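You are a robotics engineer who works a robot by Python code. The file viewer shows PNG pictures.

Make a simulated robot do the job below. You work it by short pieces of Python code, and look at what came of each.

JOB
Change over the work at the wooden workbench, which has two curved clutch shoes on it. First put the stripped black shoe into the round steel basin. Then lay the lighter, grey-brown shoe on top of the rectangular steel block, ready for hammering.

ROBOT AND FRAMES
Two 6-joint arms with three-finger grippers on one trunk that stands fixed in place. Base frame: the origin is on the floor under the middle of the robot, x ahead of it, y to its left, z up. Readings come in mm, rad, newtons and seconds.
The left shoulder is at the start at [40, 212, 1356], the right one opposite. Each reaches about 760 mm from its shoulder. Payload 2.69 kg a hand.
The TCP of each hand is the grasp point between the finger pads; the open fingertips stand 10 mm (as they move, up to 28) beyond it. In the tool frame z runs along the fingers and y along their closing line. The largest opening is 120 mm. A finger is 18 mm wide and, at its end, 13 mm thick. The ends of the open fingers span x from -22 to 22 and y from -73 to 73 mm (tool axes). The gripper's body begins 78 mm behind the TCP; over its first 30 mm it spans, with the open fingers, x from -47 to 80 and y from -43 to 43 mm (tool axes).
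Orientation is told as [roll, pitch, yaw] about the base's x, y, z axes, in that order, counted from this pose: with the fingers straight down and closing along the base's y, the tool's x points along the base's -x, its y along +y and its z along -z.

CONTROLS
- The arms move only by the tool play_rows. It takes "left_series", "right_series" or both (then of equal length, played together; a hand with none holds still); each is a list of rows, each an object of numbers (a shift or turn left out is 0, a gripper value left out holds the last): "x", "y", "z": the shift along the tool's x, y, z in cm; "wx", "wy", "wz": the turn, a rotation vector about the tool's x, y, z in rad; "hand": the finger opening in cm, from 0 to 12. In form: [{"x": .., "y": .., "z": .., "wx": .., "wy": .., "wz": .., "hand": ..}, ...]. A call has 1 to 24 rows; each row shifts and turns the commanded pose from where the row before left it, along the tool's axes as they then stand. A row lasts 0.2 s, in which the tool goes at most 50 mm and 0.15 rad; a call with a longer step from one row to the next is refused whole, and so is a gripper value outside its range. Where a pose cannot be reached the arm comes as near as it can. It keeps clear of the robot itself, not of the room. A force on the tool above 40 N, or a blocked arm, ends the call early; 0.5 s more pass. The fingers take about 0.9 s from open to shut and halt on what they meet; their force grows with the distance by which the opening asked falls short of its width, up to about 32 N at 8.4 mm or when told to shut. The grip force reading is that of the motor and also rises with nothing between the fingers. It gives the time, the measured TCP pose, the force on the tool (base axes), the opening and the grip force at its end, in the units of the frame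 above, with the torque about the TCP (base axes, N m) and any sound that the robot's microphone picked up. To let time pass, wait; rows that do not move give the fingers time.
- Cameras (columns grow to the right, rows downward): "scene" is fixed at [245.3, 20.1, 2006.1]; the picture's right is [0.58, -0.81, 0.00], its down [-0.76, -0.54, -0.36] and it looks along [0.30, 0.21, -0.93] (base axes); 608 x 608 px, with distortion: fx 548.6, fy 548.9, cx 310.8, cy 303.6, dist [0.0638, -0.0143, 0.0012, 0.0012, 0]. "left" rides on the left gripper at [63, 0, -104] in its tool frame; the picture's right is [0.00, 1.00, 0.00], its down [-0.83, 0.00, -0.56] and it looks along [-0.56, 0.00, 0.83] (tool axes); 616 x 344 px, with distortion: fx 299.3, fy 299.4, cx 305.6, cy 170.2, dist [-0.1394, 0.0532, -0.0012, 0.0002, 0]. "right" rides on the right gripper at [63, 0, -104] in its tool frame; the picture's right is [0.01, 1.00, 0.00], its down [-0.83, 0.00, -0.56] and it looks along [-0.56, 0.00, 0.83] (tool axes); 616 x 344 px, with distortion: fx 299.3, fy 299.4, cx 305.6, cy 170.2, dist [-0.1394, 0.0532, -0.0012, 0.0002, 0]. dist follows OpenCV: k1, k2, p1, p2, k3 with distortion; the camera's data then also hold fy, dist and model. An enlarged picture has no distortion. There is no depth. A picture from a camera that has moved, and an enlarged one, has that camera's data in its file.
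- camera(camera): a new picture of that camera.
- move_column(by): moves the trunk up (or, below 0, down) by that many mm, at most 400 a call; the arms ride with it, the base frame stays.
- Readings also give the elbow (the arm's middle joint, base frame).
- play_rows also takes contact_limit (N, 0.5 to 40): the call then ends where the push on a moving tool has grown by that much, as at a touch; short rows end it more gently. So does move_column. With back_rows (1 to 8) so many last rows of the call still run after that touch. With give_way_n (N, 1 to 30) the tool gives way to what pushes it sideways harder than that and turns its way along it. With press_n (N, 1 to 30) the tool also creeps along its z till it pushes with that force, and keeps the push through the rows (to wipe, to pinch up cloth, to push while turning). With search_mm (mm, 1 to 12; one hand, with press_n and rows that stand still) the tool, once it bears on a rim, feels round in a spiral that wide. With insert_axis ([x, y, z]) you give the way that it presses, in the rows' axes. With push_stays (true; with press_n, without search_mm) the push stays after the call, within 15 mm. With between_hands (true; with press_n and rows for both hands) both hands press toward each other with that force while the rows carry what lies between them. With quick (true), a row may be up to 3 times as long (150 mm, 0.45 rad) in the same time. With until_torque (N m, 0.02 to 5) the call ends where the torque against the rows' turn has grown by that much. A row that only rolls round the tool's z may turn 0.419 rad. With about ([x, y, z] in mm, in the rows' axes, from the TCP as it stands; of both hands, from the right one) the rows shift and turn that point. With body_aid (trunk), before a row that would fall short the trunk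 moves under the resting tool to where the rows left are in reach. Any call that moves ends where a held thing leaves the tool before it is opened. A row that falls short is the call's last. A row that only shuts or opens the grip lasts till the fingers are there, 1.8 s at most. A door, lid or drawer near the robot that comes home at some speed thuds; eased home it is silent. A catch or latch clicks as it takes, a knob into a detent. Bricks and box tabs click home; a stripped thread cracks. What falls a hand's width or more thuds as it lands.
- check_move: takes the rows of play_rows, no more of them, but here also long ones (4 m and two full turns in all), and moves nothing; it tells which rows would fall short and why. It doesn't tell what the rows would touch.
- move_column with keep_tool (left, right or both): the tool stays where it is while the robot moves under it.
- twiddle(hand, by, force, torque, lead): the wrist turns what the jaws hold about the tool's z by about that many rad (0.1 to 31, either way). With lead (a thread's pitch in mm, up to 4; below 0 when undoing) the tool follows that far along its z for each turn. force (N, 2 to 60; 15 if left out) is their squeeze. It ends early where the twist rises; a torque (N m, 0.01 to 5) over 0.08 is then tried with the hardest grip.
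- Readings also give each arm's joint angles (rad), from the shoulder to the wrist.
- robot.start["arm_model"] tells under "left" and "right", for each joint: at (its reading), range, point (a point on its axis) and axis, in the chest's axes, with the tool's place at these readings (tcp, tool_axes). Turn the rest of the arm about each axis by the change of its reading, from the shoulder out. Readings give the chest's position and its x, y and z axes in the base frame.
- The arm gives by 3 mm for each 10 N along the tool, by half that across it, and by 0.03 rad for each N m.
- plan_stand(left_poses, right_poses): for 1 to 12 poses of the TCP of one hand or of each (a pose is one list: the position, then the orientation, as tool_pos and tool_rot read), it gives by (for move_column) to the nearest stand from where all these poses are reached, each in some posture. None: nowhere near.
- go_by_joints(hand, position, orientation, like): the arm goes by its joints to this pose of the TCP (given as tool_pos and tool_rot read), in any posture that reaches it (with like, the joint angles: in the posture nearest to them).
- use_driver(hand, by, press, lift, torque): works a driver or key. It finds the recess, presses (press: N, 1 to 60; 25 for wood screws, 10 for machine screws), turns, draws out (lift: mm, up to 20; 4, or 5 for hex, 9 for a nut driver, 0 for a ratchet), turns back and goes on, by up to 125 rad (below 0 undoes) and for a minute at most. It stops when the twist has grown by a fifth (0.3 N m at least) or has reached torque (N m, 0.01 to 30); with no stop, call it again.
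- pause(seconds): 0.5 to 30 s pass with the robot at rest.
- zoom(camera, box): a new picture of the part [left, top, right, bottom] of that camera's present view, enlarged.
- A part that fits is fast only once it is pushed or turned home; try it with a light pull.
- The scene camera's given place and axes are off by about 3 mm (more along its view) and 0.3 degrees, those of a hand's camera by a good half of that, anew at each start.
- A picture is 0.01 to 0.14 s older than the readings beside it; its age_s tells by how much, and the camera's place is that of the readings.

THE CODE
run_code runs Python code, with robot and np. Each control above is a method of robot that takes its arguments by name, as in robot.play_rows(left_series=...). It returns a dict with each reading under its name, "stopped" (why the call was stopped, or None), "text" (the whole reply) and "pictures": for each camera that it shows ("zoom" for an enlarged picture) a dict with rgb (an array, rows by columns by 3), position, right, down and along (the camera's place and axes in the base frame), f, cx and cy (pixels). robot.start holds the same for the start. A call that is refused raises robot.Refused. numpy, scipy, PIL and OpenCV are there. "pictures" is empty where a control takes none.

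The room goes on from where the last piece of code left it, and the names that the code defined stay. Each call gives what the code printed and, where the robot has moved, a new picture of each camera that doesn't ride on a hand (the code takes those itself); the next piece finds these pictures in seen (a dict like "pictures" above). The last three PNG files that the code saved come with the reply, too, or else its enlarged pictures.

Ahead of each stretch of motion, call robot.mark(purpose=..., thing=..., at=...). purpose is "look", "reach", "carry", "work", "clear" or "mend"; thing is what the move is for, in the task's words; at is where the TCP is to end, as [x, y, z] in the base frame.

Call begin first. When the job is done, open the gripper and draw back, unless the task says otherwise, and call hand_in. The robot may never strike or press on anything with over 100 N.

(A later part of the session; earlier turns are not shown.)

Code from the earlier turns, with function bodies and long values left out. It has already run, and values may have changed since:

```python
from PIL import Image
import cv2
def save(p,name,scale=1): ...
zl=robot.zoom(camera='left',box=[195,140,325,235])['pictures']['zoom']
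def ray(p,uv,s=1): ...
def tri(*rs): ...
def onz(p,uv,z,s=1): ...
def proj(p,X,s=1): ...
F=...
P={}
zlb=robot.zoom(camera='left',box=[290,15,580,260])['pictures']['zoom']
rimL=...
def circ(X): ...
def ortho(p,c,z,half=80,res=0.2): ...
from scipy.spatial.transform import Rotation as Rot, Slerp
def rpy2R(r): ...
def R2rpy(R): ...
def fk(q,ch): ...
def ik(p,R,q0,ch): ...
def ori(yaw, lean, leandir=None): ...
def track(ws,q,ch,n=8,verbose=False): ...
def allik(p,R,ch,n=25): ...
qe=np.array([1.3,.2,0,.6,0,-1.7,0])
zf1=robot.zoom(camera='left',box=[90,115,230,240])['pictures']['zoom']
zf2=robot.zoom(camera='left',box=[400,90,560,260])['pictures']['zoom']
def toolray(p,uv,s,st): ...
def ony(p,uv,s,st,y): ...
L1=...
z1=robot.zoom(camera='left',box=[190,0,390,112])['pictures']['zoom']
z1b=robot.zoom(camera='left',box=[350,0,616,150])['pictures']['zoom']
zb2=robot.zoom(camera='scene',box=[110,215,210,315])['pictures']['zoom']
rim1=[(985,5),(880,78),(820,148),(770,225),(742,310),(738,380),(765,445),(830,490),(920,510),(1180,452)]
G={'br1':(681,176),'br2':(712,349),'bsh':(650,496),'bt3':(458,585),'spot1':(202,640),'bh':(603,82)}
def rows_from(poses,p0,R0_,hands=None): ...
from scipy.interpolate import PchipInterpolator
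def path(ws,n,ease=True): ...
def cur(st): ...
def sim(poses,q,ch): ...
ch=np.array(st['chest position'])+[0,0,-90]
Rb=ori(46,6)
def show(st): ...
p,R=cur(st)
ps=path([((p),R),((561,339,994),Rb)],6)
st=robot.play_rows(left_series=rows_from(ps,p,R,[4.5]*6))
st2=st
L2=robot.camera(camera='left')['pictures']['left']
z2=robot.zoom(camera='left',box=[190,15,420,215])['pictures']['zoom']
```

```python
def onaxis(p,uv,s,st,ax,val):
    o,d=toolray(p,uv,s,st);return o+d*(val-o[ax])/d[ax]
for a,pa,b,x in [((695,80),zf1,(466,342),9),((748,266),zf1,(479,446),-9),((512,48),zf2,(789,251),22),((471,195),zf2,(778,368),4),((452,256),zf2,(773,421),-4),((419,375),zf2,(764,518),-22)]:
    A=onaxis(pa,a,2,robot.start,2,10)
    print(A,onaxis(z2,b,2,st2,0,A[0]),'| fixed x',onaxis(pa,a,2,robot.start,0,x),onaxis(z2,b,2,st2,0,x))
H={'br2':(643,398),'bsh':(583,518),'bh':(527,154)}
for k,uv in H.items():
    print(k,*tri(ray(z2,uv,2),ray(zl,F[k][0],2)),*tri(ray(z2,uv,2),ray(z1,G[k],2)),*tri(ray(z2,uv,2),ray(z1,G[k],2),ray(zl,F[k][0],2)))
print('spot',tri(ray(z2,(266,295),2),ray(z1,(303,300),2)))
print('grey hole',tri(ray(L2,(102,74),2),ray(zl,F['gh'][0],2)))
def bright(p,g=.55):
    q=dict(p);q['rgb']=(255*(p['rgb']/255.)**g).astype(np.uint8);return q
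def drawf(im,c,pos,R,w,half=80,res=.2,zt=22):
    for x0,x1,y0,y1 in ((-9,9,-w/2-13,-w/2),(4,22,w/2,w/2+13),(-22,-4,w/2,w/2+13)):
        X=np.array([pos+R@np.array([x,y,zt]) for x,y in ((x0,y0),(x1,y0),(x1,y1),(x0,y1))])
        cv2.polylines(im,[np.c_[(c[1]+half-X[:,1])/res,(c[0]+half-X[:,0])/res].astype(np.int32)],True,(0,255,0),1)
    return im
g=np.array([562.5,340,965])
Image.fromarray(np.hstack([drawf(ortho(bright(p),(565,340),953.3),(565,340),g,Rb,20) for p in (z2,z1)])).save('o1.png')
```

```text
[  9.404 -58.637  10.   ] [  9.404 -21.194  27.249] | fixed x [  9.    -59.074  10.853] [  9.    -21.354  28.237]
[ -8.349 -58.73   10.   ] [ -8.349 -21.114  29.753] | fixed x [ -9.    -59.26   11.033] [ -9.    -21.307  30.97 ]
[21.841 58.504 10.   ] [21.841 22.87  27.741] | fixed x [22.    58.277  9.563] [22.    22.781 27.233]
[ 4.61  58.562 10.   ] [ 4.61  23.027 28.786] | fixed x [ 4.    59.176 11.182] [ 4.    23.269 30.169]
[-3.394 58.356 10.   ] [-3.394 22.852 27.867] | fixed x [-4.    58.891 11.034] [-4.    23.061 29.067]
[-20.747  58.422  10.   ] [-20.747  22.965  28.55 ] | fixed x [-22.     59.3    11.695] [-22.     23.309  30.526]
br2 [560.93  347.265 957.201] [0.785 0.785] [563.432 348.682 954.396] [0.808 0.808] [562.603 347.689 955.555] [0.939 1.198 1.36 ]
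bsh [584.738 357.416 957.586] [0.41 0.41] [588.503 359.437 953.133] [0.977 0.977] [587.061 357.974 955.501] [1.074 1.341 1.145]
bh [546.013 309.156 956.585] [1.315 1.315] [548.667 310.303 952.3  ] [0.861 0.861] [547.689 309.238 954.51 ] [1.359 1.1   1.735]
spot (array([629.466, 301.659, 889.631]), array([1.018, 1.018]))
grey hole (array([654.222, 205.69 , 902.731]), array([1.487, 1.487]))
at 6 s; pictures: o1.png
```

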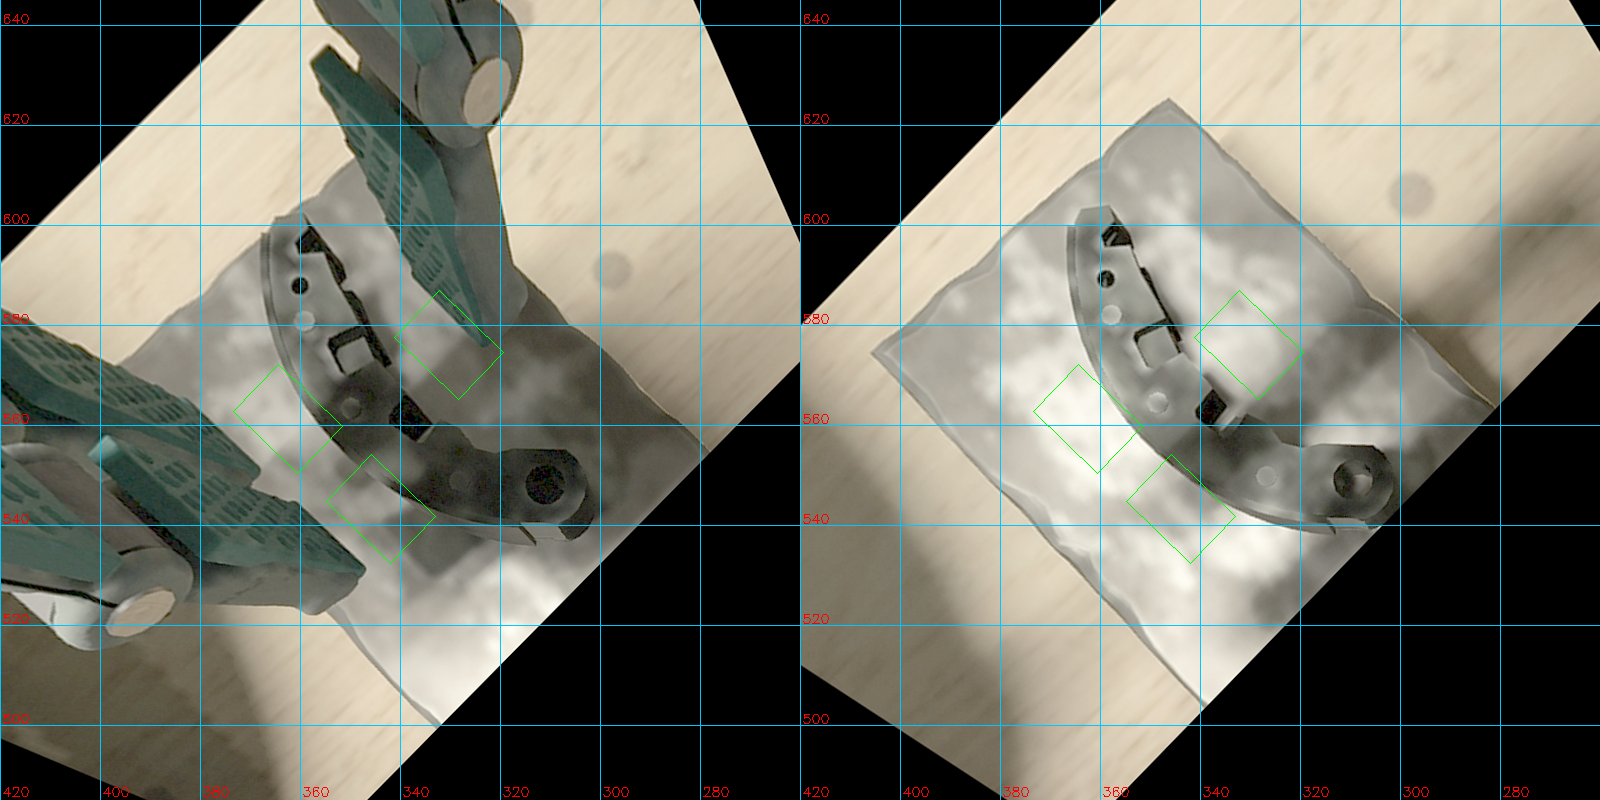

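```python
p,R=cur(st);p=p+[.6,-.5,.2]
g=np.array([560.3,340.8,969.5])
robot.mark(purpose='reach',thing='stripped black shoe',at=g.tolist())
st=robot.play_rows(left_series=rows_from(path([(p,Rb),(g,Rb)],5,False),p,Rb),contact_limit=6);show(st)
if st['stopped'] is None:
    st=robot.play_rows(left_series=[{'hand':0}]);show(st)
st3=st
L3=robot.camera(camera='left')['pictures']['left'];save(bright(L3,.7),'L3.png',2)
z3=robot.zoom(camera='left',box=[190,15,420,215])['pictures']['zoom'];save(bright(z3,.6),'z3.png',2)
```

```text
t 7.6 stopped None pos [561.3, 342.8, 970.4] rot [0.005, -0.111, 0.796] F [1.7, 0.9, 2.5] T [0.05, 0.05, -0.06] w 44.4 gf 0.1 q [1.124, 0.225, 0.0, 0.641, 0.031, -1.686, 0.6] chest [0.3, -0.4, 1266.5]
  > left joints allow a turn about the tool's z of: [3.491, -2.269]
t 8.7 stopped None pos [561.2, 343.3, 970.4] rot [0.006, -0.108, 0.8] F [0.1, -1.0, 3.9] T [0.03, 0.06, -0.04] w 18.9 gf 31.7 q [1.126, 0.227, 0.0, 0.635, 0.031, -1.684, 0.606] chest [0.2, -0.2, 1266.4]
  > left joints allow a turn about the tool's z of: [3.491, -2.269]
at 9 s; pictures: scene, L3.png, z3.png
```

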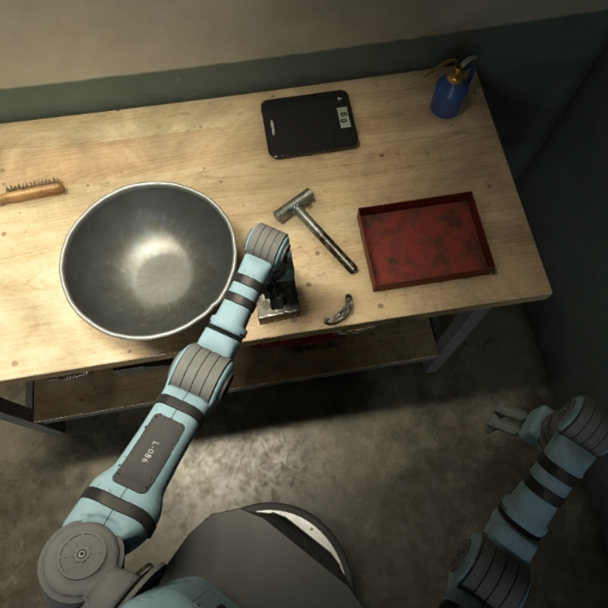

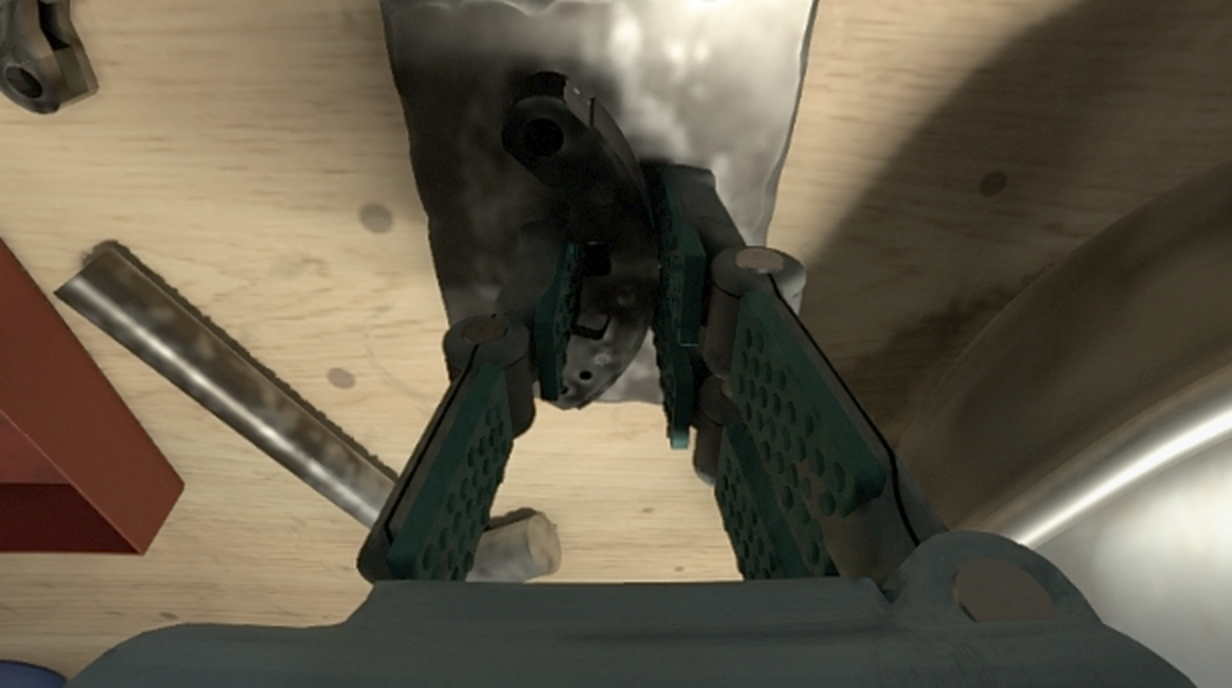

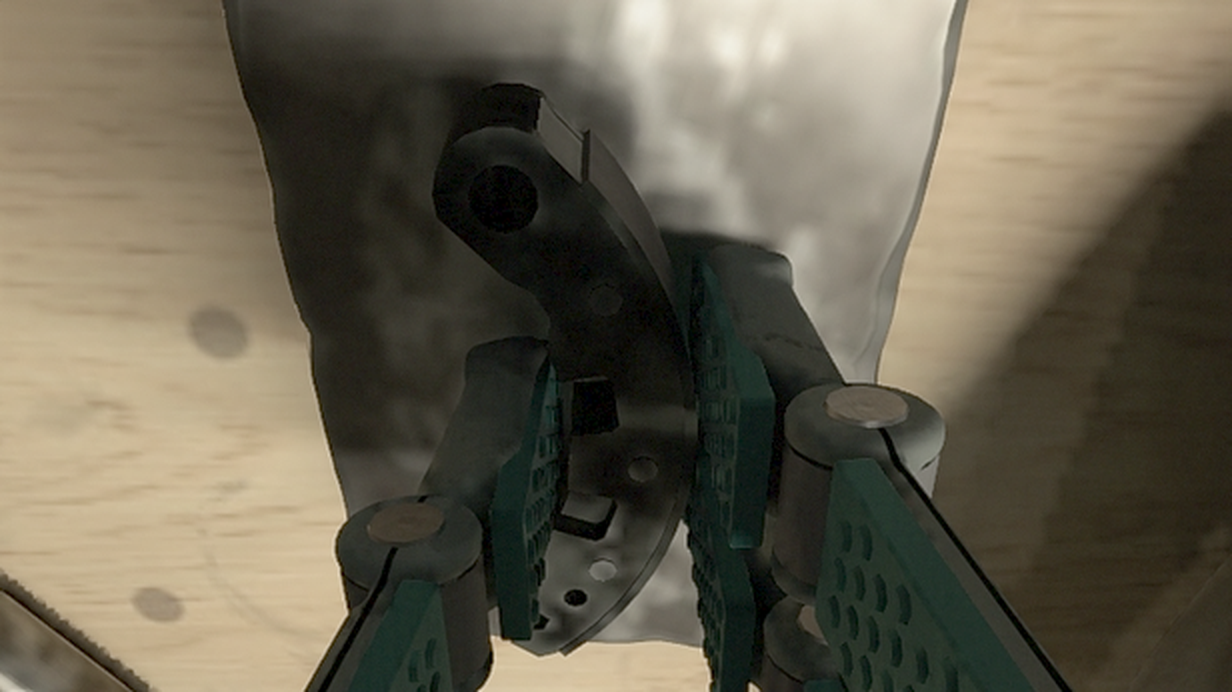

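```python
p,R=cur(st);ch=np.array(st['chest position'])
ps=path([(p,Rb),((560,347,1030),Rb),((552,385,1078),Rb),((510,480,1078),Rb),((457,550,1020),Rb),((449,562,950),Rb)],15)
sim(ps,np.array(st['left_joint angles']),ch)
rows=rows_from(ps,p,Rb)
c=robot.check_move(left_series=rows);print(c['text'])
```

```text
[561. 344. 985.] [ 1.15  0.23  0.    0.65  0.04 -1.72  0.6 ] e0.0 elb [ 311.  279. 1174.] r_basin 248
[ 561.  345. 1010.] [ 1.18  0.24  0.    0.7   0.03 -1.8   0.6 ] e0.0 elb [ 314.  281. 1183.] r_basin 247
[ 560.  349. 1038.] [ 1.22  0.25  0.    0.72  0.03 -1.86  0.58] e0.0 elb [ 316.  284. 1195.] r_basin 243
[ 556.  366. 1067.] [ 1.28  0.28  0.    0.7   0.03 -1.9   0.54] e0.0 elb [ 318.  294. 1214.] r_basin 226
[ 551.  389. 1078.] [ 1.32  0.33  0.    0.66  0.03 -1.9   0.5 ] e0.0 elb [ 316.  306. 1224.] r_basin 203
[ 541.  415. 1078.] [ 1.31  0.39  0.    0.67  0.06 -1.9   0.45] e0.0 elb [ 310.  322. 1224.] r_basin 176
[ 528.  445. 1078.] [ 1.3   0.45  0.    0.68  0.08 -1.9   0.4 ] e0.0 elb [ 302.  339. 1223.] r_basin 144
[ 514.  472. 1078.] [ 1.29  0.51  0.    0.68  0.11 -1.9   0.35] e0.0 elb [ 293.  356. 1222.] r_basin 113
[ 500.  496. 1075.] [ 1.26  0.57  0.    0.7   0.15 -1.91  0.32] e0.0 elb [ 283.  371. 1218.] r_basin 85
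[ 482.  519. 1060.] [ 1.19  0.64  0.    0.75  0.21 -1.9   0.29] e0.0 elb [ 269.  387. 1205.] r_basin 56
[ 466.  539. 1040.] [ 1.11  0.7   0.    0.77  0.28 -1.86  0.27] e0.0 elb [ 254.  400. 1192.] r_basin 31
[ 456.  551. 1017.] [ 1.05  0.73  0.    0.76  0.33 -1.81  0.26] e0.0 elb [ 244.  406. 1182.] r_basin 16
[452. 558. 992.] [ 1.01  0.73  0.    0.72  0.35 -1.73  0.25] e0.0 elb [ 239.  408. 1174.] r_basin 8
[449. 561. 965.] [ 0.98  0.73  0.    0.65  0.36 -1.64  0.23] e0.0 elb [ 237.  407. 1168.] r_basin 5
[449. 562. 950.] [ 0.97  0.72  0.    0.6   0.36 -1.59  0.22] e0.0 elb [ 238.  405. 1166.] r_basin 4
every row is in reach
at 9 s; pictures: scene
```

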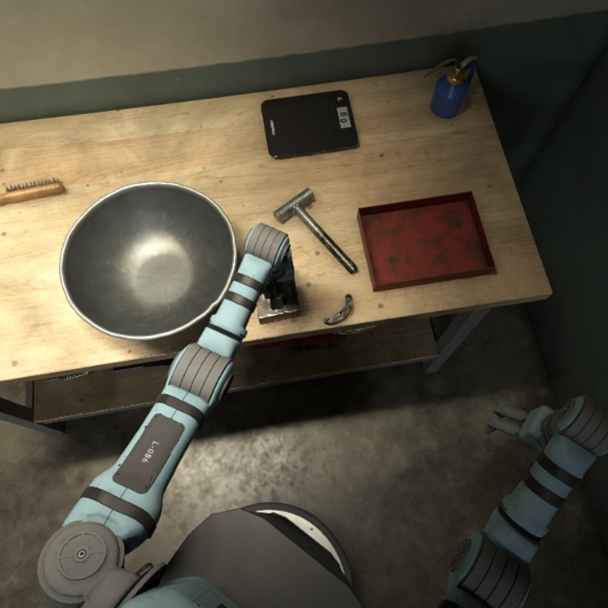

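```python
robot.mark(purpose='carry',thing='stripped black shoe',at=[449,562,935])
st=robot.play_rows(left_series=rows);show(st)
st4=st
L4=robot.camera(camera='left')['pictures']['left'];save(bright(L4,.8),'L4.png',2)
z4=robot.zoom(camera='left',box=[190,15,420,215])['pictures']['zoom'];save(bright(z4,.7),'z4.png',2)
```

```text
t 12.1 stopped None pos [449.1, 559.2, 947.9] rot [0.006, -0.108, 0.8] F [0.3, -0.1, -0.9] T [0.02, 0.0, 0.02] w 18.9 gf 32.3 q [0.953, 0.717, 0.0, 0.635, 0.363, -1.6, 0.236] chest [0.8, 0.2, 1266.5]
  > left joints allow a turn about the tool's z of: [3.142, -2.793]
at 12 s; pictures: scene, L4.png, z4.png
```

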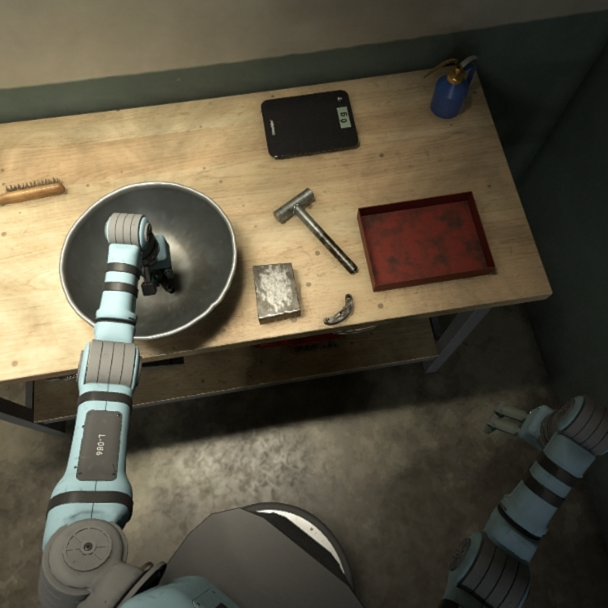

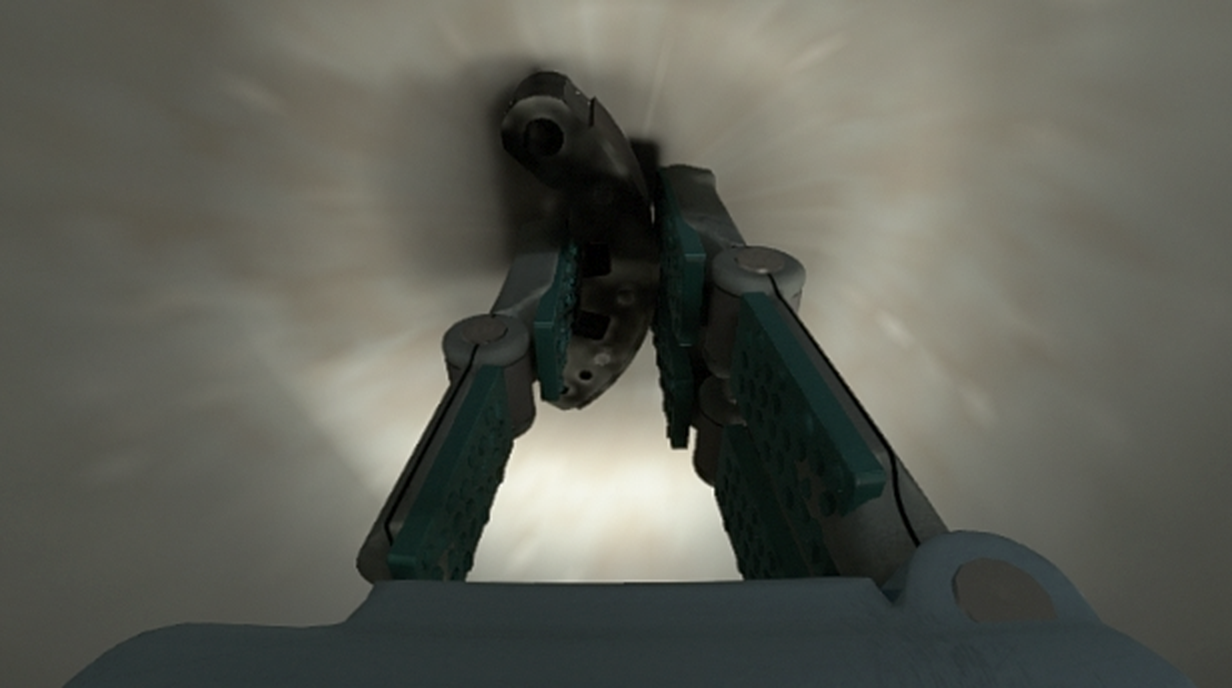

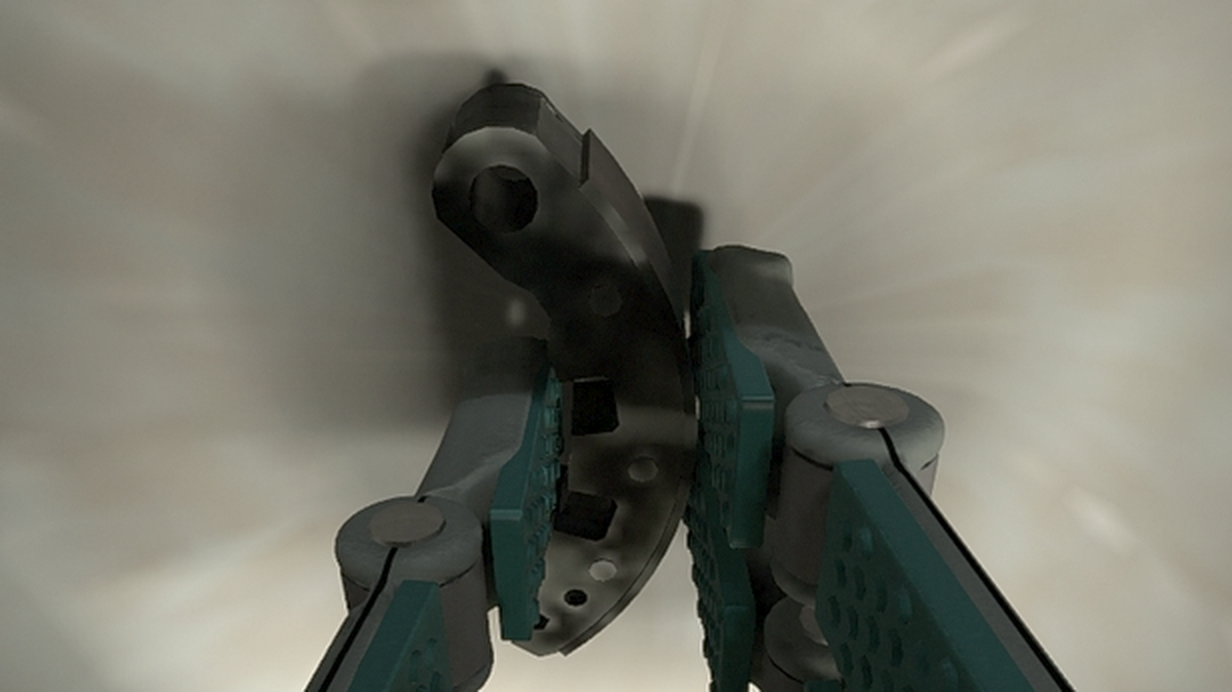

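```python
p,R=cur(st)
st=robot.play_rows(left_series=rows_from(path([(p,Rb),(p+[0,0,-20],Rb)],8,False),p,Rb),contact_limit=3.5);show(st)
z5=robot.zoom(camera='left',box=[190,15,420,215])['pictures']['zoom'];save(bright(z5,.7),'z5.png',2)
```

```text
t 14.3 stopped stopped in row 8 (left hand): the force on the tool changed by as much as was asked; the commanded pose now lies on the row's line, as far along as the tool got pos [448.5, 560.5, 933.0] rot [0.005, -0.105, 0.801] F [0.1, 0.8, -0.6] T [-0.02, -0.01, -0.01] w 18.9 gf 31.4 q [0.953, 0.709, 0.0, 0.576, 0.36, -1.541, 0.222] chest [0.6, 0.3, 1266.4]
  > left joints allow a turn about the tool's z of: [3.142, -2.793]
  > stopped in row 8 (left hand): the force on the tool changed by as much as was asked; the commanded pose now lies on the row's line, as far along as the tool got
at 14 s; pictures: scene, z5.png
```

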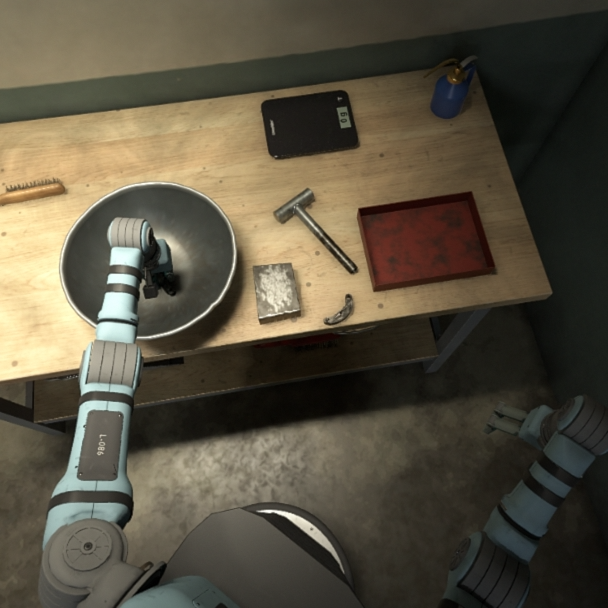

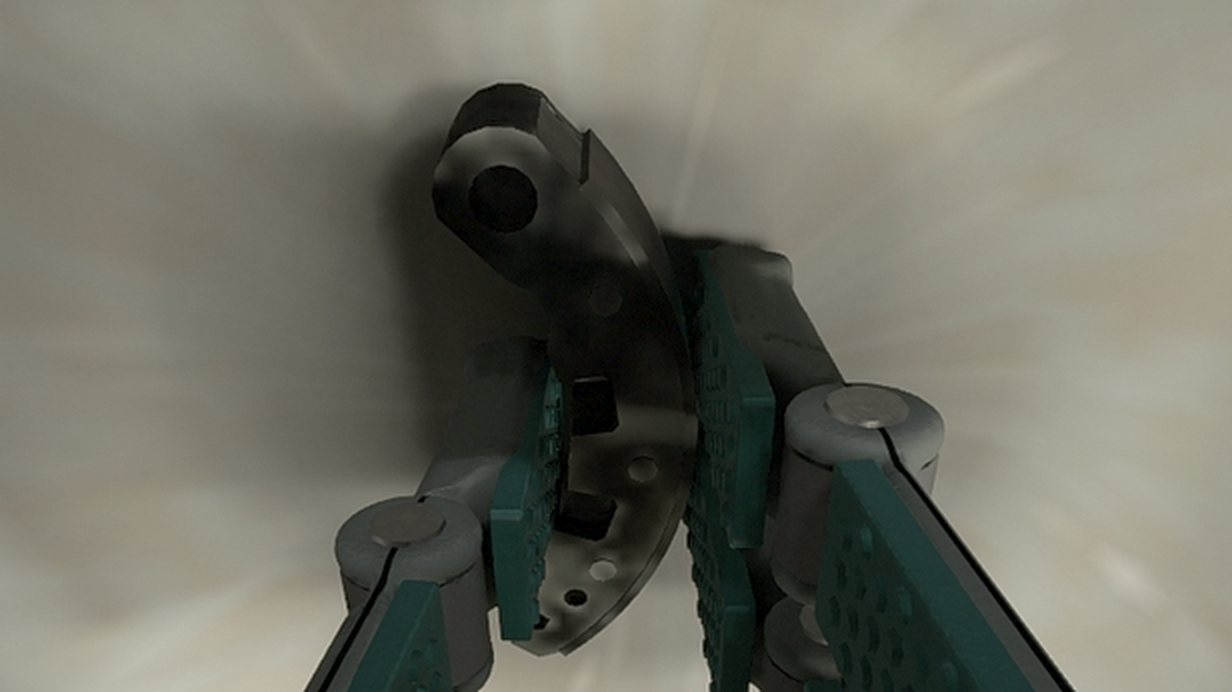

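```python
robot.mark(purpose='clear',thing='stripped black shoe',at=[452,556,1000])
st=robot.play_rows(left_series=[{'hand':4.6}]);show(st)
z6=robot.zoom(camera='left',box=[190,15,420,215])['pictures']['zoom'];save(bright(z6,.7),'z6.png',2)
p,R=cur(st);ch=np.array(st['chest position'])
Rg=ori(-9,10)
ps=path([(p,Rb),((452,556,1000),Rb),((505,485,1068),ori(38,6)),((552,380,1070),ori(20,8)),((603,199,1035),Rg)],18)
sim(ps,np.array(st['left_joint angles']),ch)
rows=rows_from(ps,p,Rb)
print(max(np.linalg.norm([r['wx'],r['wy'],r['wz']]) for r in rows))
c=robot.check_move(left_series=rows);print(c['text'])
print('later')
Rk=ori(45,10)
sim([(np.array((603,199,960.)),Rg),(np.array((605,199,930.)),Rg)]+path([((605,199,930),Rg),((602,205,975),Rg),((590,260,997),ori(15,10)),((558,339,985),Rk)],10),qe,ch+[0,0,-75])
```

```text
t 14.8 stopped None pos [449.1, 560.9, 932.8] rot [0.005, -0.105, 0.801] F [0.0, 0.7, -0.7] T [-0.04, 0.02, -0.01] w 45.7 gf 0.0 q [0.958, 0.705, 0.0, 0.567, 0.354, -1.538, 0.22] chest [0.5, 0.0, 1266.5]
  > left joints allow a turn about the tool's z of: [3.142, -2.793]
[449. 561. 948.] [ 0.96  0.72  0.    0.61  0.37 -1.59  0.23] e0.0 elb [ 237.  405. 1163.] r_basin 6
[450. 559. 974.] [ 0.98  0.73  0.    0.69  0.37 -1.68  0.24] e0.0 elb [ 237.  408. 1168.] r_basin 7
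[ 452.  556. 1000.] [ 1.01  0.74  0.    0.75  0.35 -1.76  0.26] e0.0 elb [ 239.  409. 1175.] r_basin 10
[ 460.  546. 1023.] [ 1.06  0.72  0.    0.77  0.32 -1.83  0.23] e0.0 elb [ 247.  405. 1184.] r_basin 21
[ 475.  527. 1046.] [ 1.14  0.67  0.    0.77  0.26 -1.88  0.22] e0.0 elb [ 260.  394. 1195.] r_basin 45
[ 492.  504. 1062.] [ 1.2   0.61  0.    0.75  0.2  -1.9   0.21] e0.0 elb [ 275.  379. 1206.] r_basin 74
[ 507.  481. 1068.] [ 1.23  0.55  0.    0.74  0.17 -1.91  0.2 ] e0.0 elb [ 285.  365. 1210.] r_basin 102
[ 520.  457. 1069.] [ 1.23  0.5   0.    0.78  0.16 -1.92  0.17] e0.0 elb [ 292.  352. 1206.] r_basin 129
[ 533.  429. 1070.] [ 1.22  0.44  0.    0.81  0.15 -1.93  0.14] e0.0 elb [ 299.  337. 1202.] r_basin 159
[ 544.  401. 1070.] [ 1.22  0.38  0.    0.83  0.13 -1.94  0.11] e0.0 elb [ 305.  322. 1199.] r_basin 189
[ 554.  373. 1070.] [ 1.22  0.33  0.    0.85  0.12 -1.94  0.08] e0.0 elb [ 310.  306. 1196.] r_basin 218
[ 564.  346. 1068.] [ 1.22  0.27  0.    0.84  0.1  -1.93  0.05] e0.0 elb [ 315.  290. 1196.] r_basin 247
[ 573.  319. 1065.] [ 1.22  0.22  0.    0.83  0.08 -1.91  0.01] e0.0 elb [ 319.  275. 1196.] r_basin 275
[ 581.  291. 1060.] [ 1.23  0.16  0.    0.8   0.07 -1.88 -0.02] e0.0 elb [ 322.  259. 1196.] r_basin 304
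[ 589.  264. 1054.] [ 1.24  0.11  0.    0.76  0.05 -1.84 -0.06] e0.0 elb [ 325.  243. 1198.] r_basin 332
[ 595.  236. 1046.] [ 1.25  0.05  0.    0.7   0.04 -1.78 -0.09] e0.0 elb [ 327.  227. 1201.] r_basin 361
[ 601.  212. 1039.] [ 1.26  0.01  0.    0.64  0.03 -1.73 -0.12] e0.0 elb [ 328.  215. 1205.] r_basin 385
[ 603.  199. 1035.] [ 1.28 -0.01  0.    0.59  0.02 -1.7  -0.14] e0.0 elb [ 329.  208. 1208.] r_basin 397
0.08033931395839014
every row is in reach
later
[603. 199. 960.] [ 1.28 -0.01  0.    0.59  0.02 -1.7  -0.14] e0.0 elb [ 329.  208. 1133.] r_basin 397
[605. 199. 930.] [ 1.26 -0.01  0.    0.51  0.02 -1.6  -0.14] e0.0 elb [ 328.  208. 1127.] r_basin 398
[604. 200. 945.] [ 1.27 -0.01  0.    0.55  0.02 -1.65 -0.14] e0.0 elb [ 328.  208. 1130.] r_basin 397
[603. 203. 969.] [ 1.29 -0.01  0.    0.6   0.03 -1.72 -0.15] e0.0 elb [ 330.  210. 1137.] r_basin 393
[600. 211. 982.] [ 1.29  0.    0.    0.65  0.01 -1.77 -0.07] e0.0 elb [ 330.  213. 1137.] r_basin 385
[597. 229. 991.] [ 1.29  0.03  0.    0.71  0.   -1.82  0.04] e0.0 elb [ 329.  221. 1136.] r_basin 367
[592. 251. 996.] [ 1.28  0.06  0.    0.75 -0.01 -1.85  0.14] e0.0 elb [ 328.  231. 1133.] r_basin 345
[587. 271. 997.] [ 1.26  0.1   0.    0.79 -0.01 -1.88  0.24] e0.0 elb [ 327.  240. 1129.] r_basin 325
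[580. 290. 996.] [ 1.24  0.13  0.    0.83 -0.02 -1.91  0.35] e0.0 elb [ 324.  250. 1123.] r_basin 304
[571. 311. 993.] [ 1.21  0.17  0.    0.88 -0.02 -1.94  0.45] e0.0 elb [ 321.  260. 1116.] r_basin 282
[563. 329. 989.] [ 1.18  0.2   0.    0.91 -0.02 -1.95  0.54] e0.0 elb [ 317.  270. 1109.] r_basin 262
[558. 339. 985.] [ 1.17  0.22  0.    0.93 -0.01 -1.96  0.58] e0.0 elb [ 314.  276. 1104.] r_basin 251
at 15 s; pictures: scene, z6.png
```

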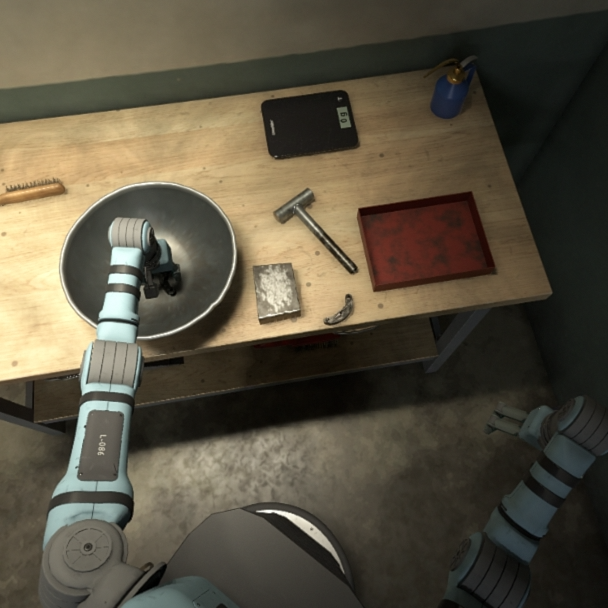

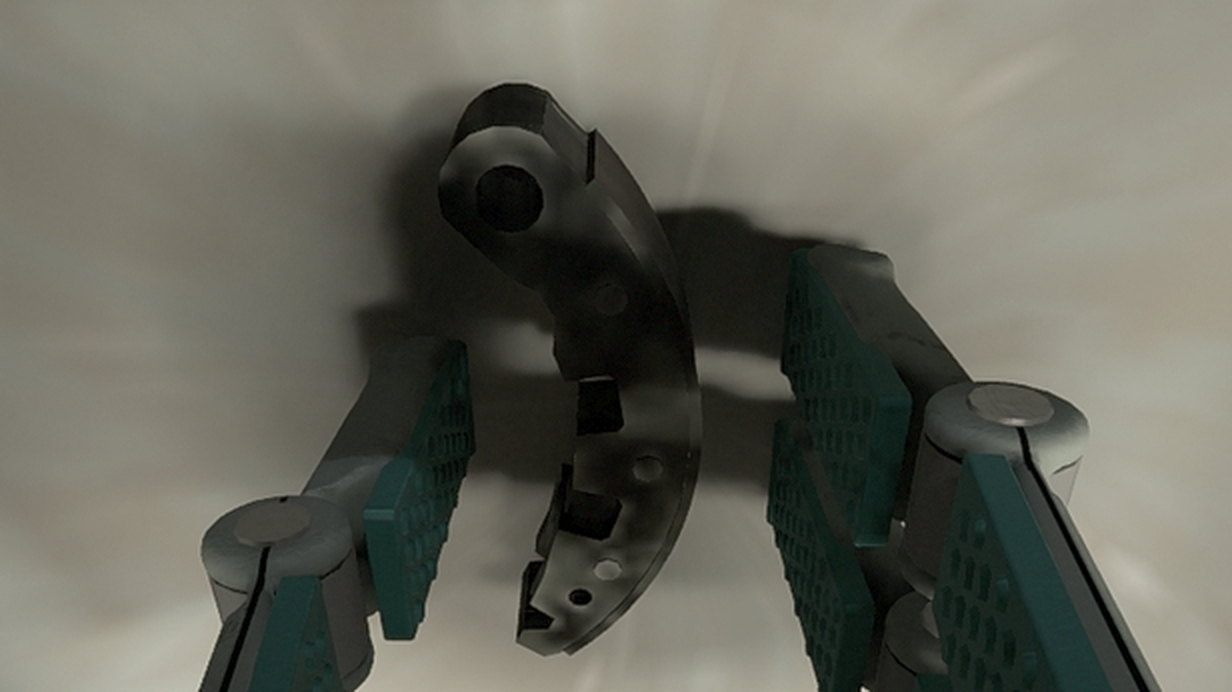

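```python
ps=path([(p,Rb),((452,556,1000),Rb),((505,485,1068),ori(38,6)),((552,380,1070),ori(20,8)),((602,199,1022),Rg)],18)
rows=rows_from(ps,p,Rb)
robot.mark(purpose='reach',thing='grey-brown shoe',at=[605,199,931])
st=robot.play_rows(left_series=rows);show(st)
st7=st
z7=robot.zoom(camera='left',box=[190,0,420,170])['pictures']['zoom'];save(bright(z7,.7),'z7.png',2)
if st['stopped'] is None:
    st=robot.move_column(by=-60);show(st)
    st8=st
    L8=robot.camera(camera='left')['pictures']['left'];save(L8,'L8.png',2)
    z8=robot.zoom(camera='left',box=[190,10,420,200])['pictures']['zoom'];save(bright(z8,.7),'z8.png',2)
```

```text
t 18.9 stopped None pos [601.9, 198.0, 1020.5] rot [0.007, -0.177, -0.16] F [0.5, 0.8, 0.1] T [0.0, 0.0, 0.0] w 45.7 gf 0.0 q [1.234, -0.019, 0.0, 0.628, 0.012, -1.682, -0.14] chest [0.5, -0.2, 1266.4]
  > left joints allow a turn about the tool's z of: [2.793, -3.142]
t 20.2 stopped None pos [602.4, 198.3, 960.8] rot [0.005, -0.177, -0.157] F [-0.2, 0.0, 0.2] T [0.0, 0.04, 0.0] w 45.7 gf 0.0 q [1.241, -0.017, 0.0, 0.607, 0.014, -1.674, -0.14] chest [0.2, -0.9, 1206.4]
at 20 s; pictures: scene, z7.png, L8.png, z8.png
```

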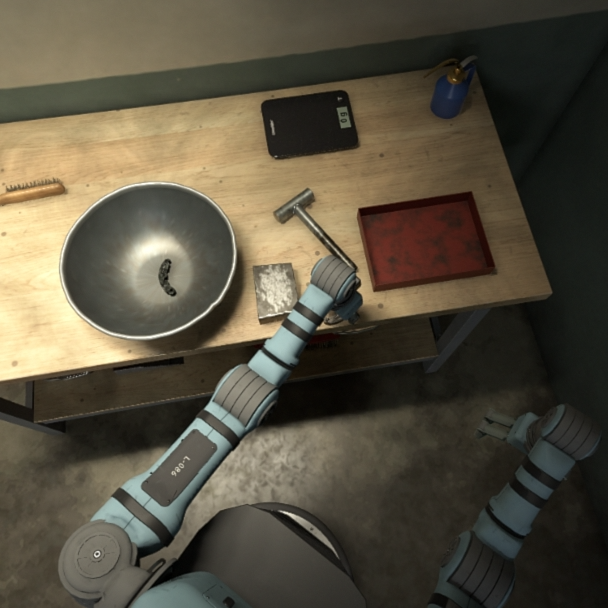

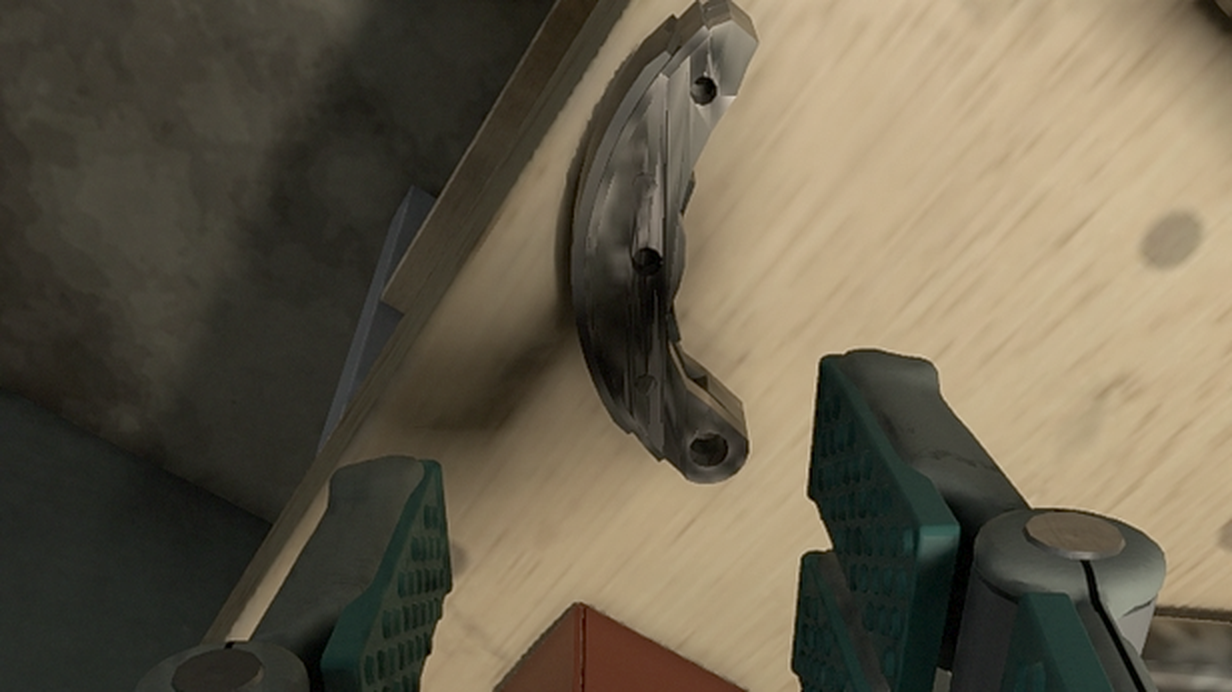

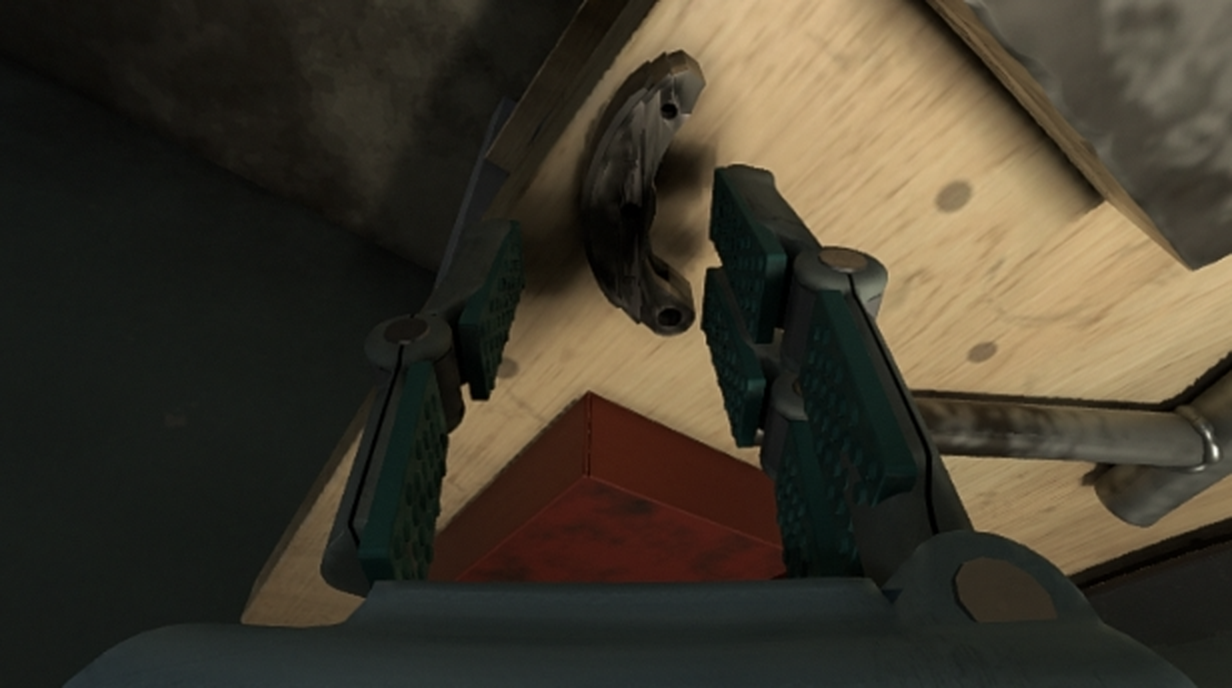

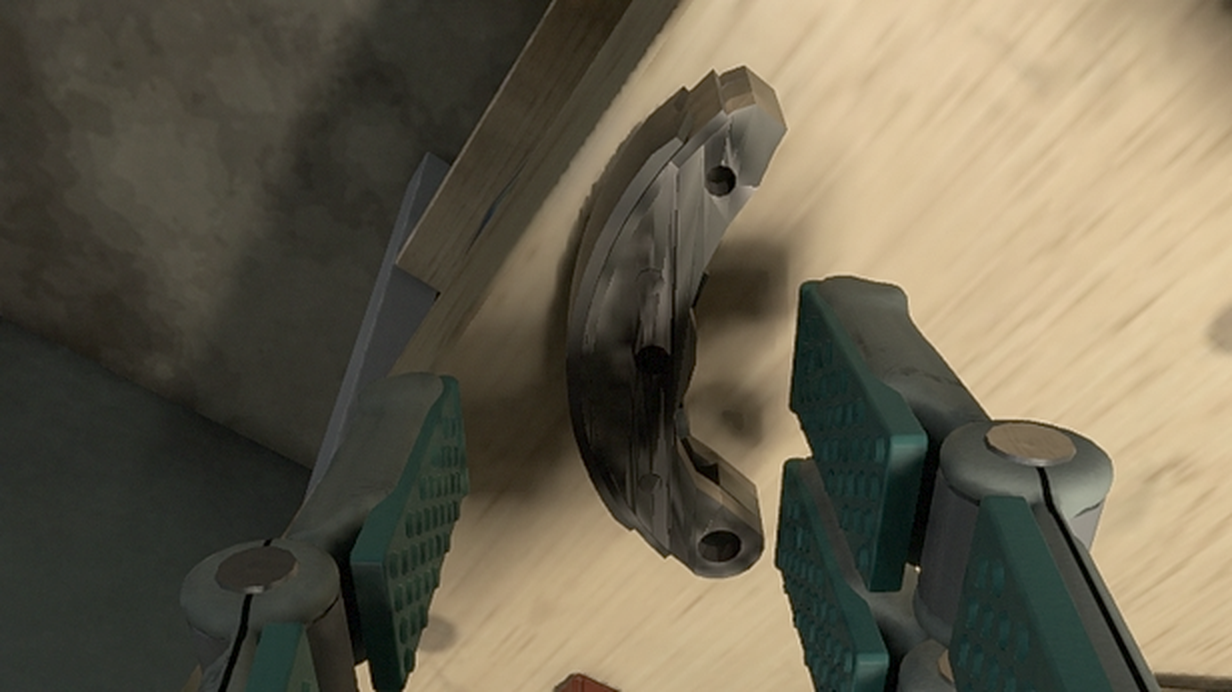

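```python
K7={'ge':(703,90),'gm':(648,261),'gh':(708,450)};K8={'ge':(720,181),'gm':(653,360),'gh':(719,546)}
for k in K7:
    print(k,*tri(ray(z7,K7[k],2),ray(z8,K8[k],2)),*tri(ray(z7,K7[k],2),ray(z8,K8[k],2),ray(zl,F[k][0],2)))
print('gh',tri(ray(z8,K8['gh'],2),ray(L2,(102,74),2),ray(L3,(22,82),2)))
print('spotA',tri(ray(L8,(953,196),2),ray(z7,(1172,240),2),ray(z2,(266,295),2),ray(z3,(218,332),2),ray(z1,(303,300),2)))
print('spot1',tri(ray(L8,(982,352),2),ray(z3,(158,604),2),ray(z1,(202,640),2)))
print('bt3',tri(ray(L8,(1193,270),2),ray(z1,G['bt3'],2)))
g=np.array([604.6,198.8,930.5]);c=(612,208)
Image.fromarray(np.hstack([drawf(ortho(bright(p,.8),c,912),c,g,Rg,24) for p in (z8,z7)])).save('o1.png')
```

```text
ge [576.5   214.982 927.083] [0.267 0.267] [581.303 214.953 911.822] [0.753 1.586 1.66 ]
gm [602.7   203.15  921.963] [0.156 0.156] [606.547 202.398 913.093] [0.582 1.333 1.495]
gh [643.571 208.915 917.4  ] [0.201 0.201] [645.119 208.813 914.632] [0.338 0.702 0.879]
gh (array([651.181, 208.84 , 907.663]), array([0.867, 1.216, 0.375]))
spotA (array([628.882, 301.704, 892.204]), array([1.631, 0.545, 1.242, 0.773, 1.197]))
spot1 (array([703.235, 329.674, 892.873]), array([1.102, 1.433, 0.947]))
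bt3 (array([635.064, 350.512, 933.196]), array([0.883, 0.883]))
at 20 s; pictures: o1.png
```

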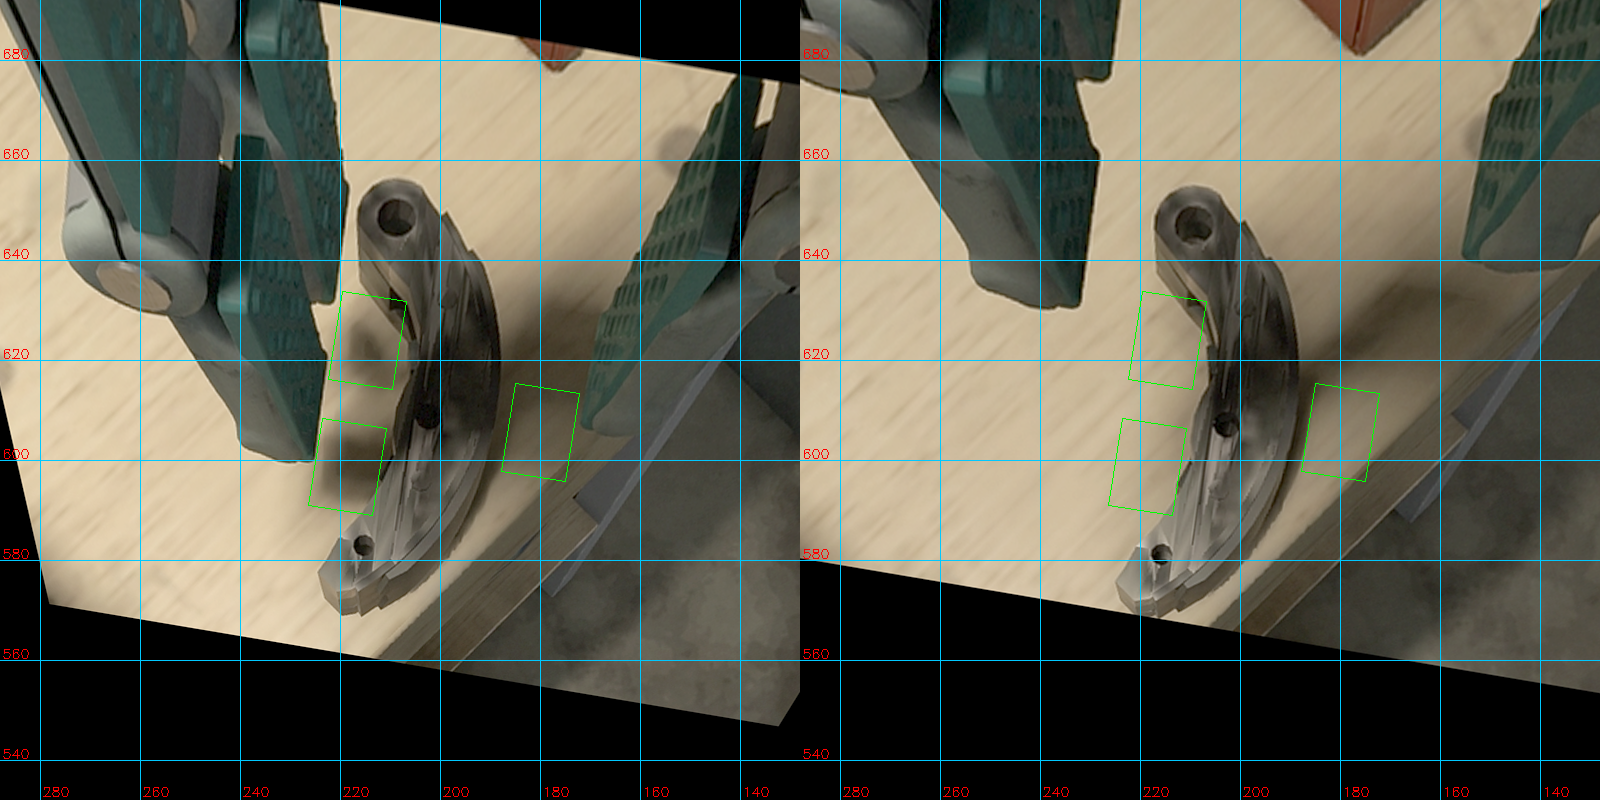

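```python
p,R=cur(st)
g=np.array([605.8,199.5,929.0])
robot.mark(purpose='reach',thing='grey-brown shoe',at=g.tolist())
st=robot.play_rows(left_series=rows_from(path([(p,Rg),(g,Rg)],7,False),p,Rg),contact_limit=5);show(st)
if st['stopped'] is None and st['left_contact_force'][2]<3:
    st=robot.play_rows(left_series=[{'hand':0}]);show(st)
st9=st
L9=robot.camera(camera='left')['pictures']['left'];save(bright(L9,.7),'L9.png',2)
z9=robot.zoom(camera='left',box=[190,15,420,215])['pictures']['zoom'];save(bright(z9,.6),'z9.png',2)
```

```text
t 22.1 stopped None pos [605.7, 198.9, 931.9] rot [0.006, -0.177, -0.16] F [0.2, -0.4, 4.3] T [0.16, 0.09, -0.01] w 45.7 gf 0.1 q [1.248, -0.016, 0.0, 0.466, 0.014, -1.539, -0.143] chest [-1.4, -0.6, 1207.8]
  > left joints allow a turn about the tool's z of: [2.793, -3.142]
at 22 s; pictures: scene, L9.png, z9.png
```

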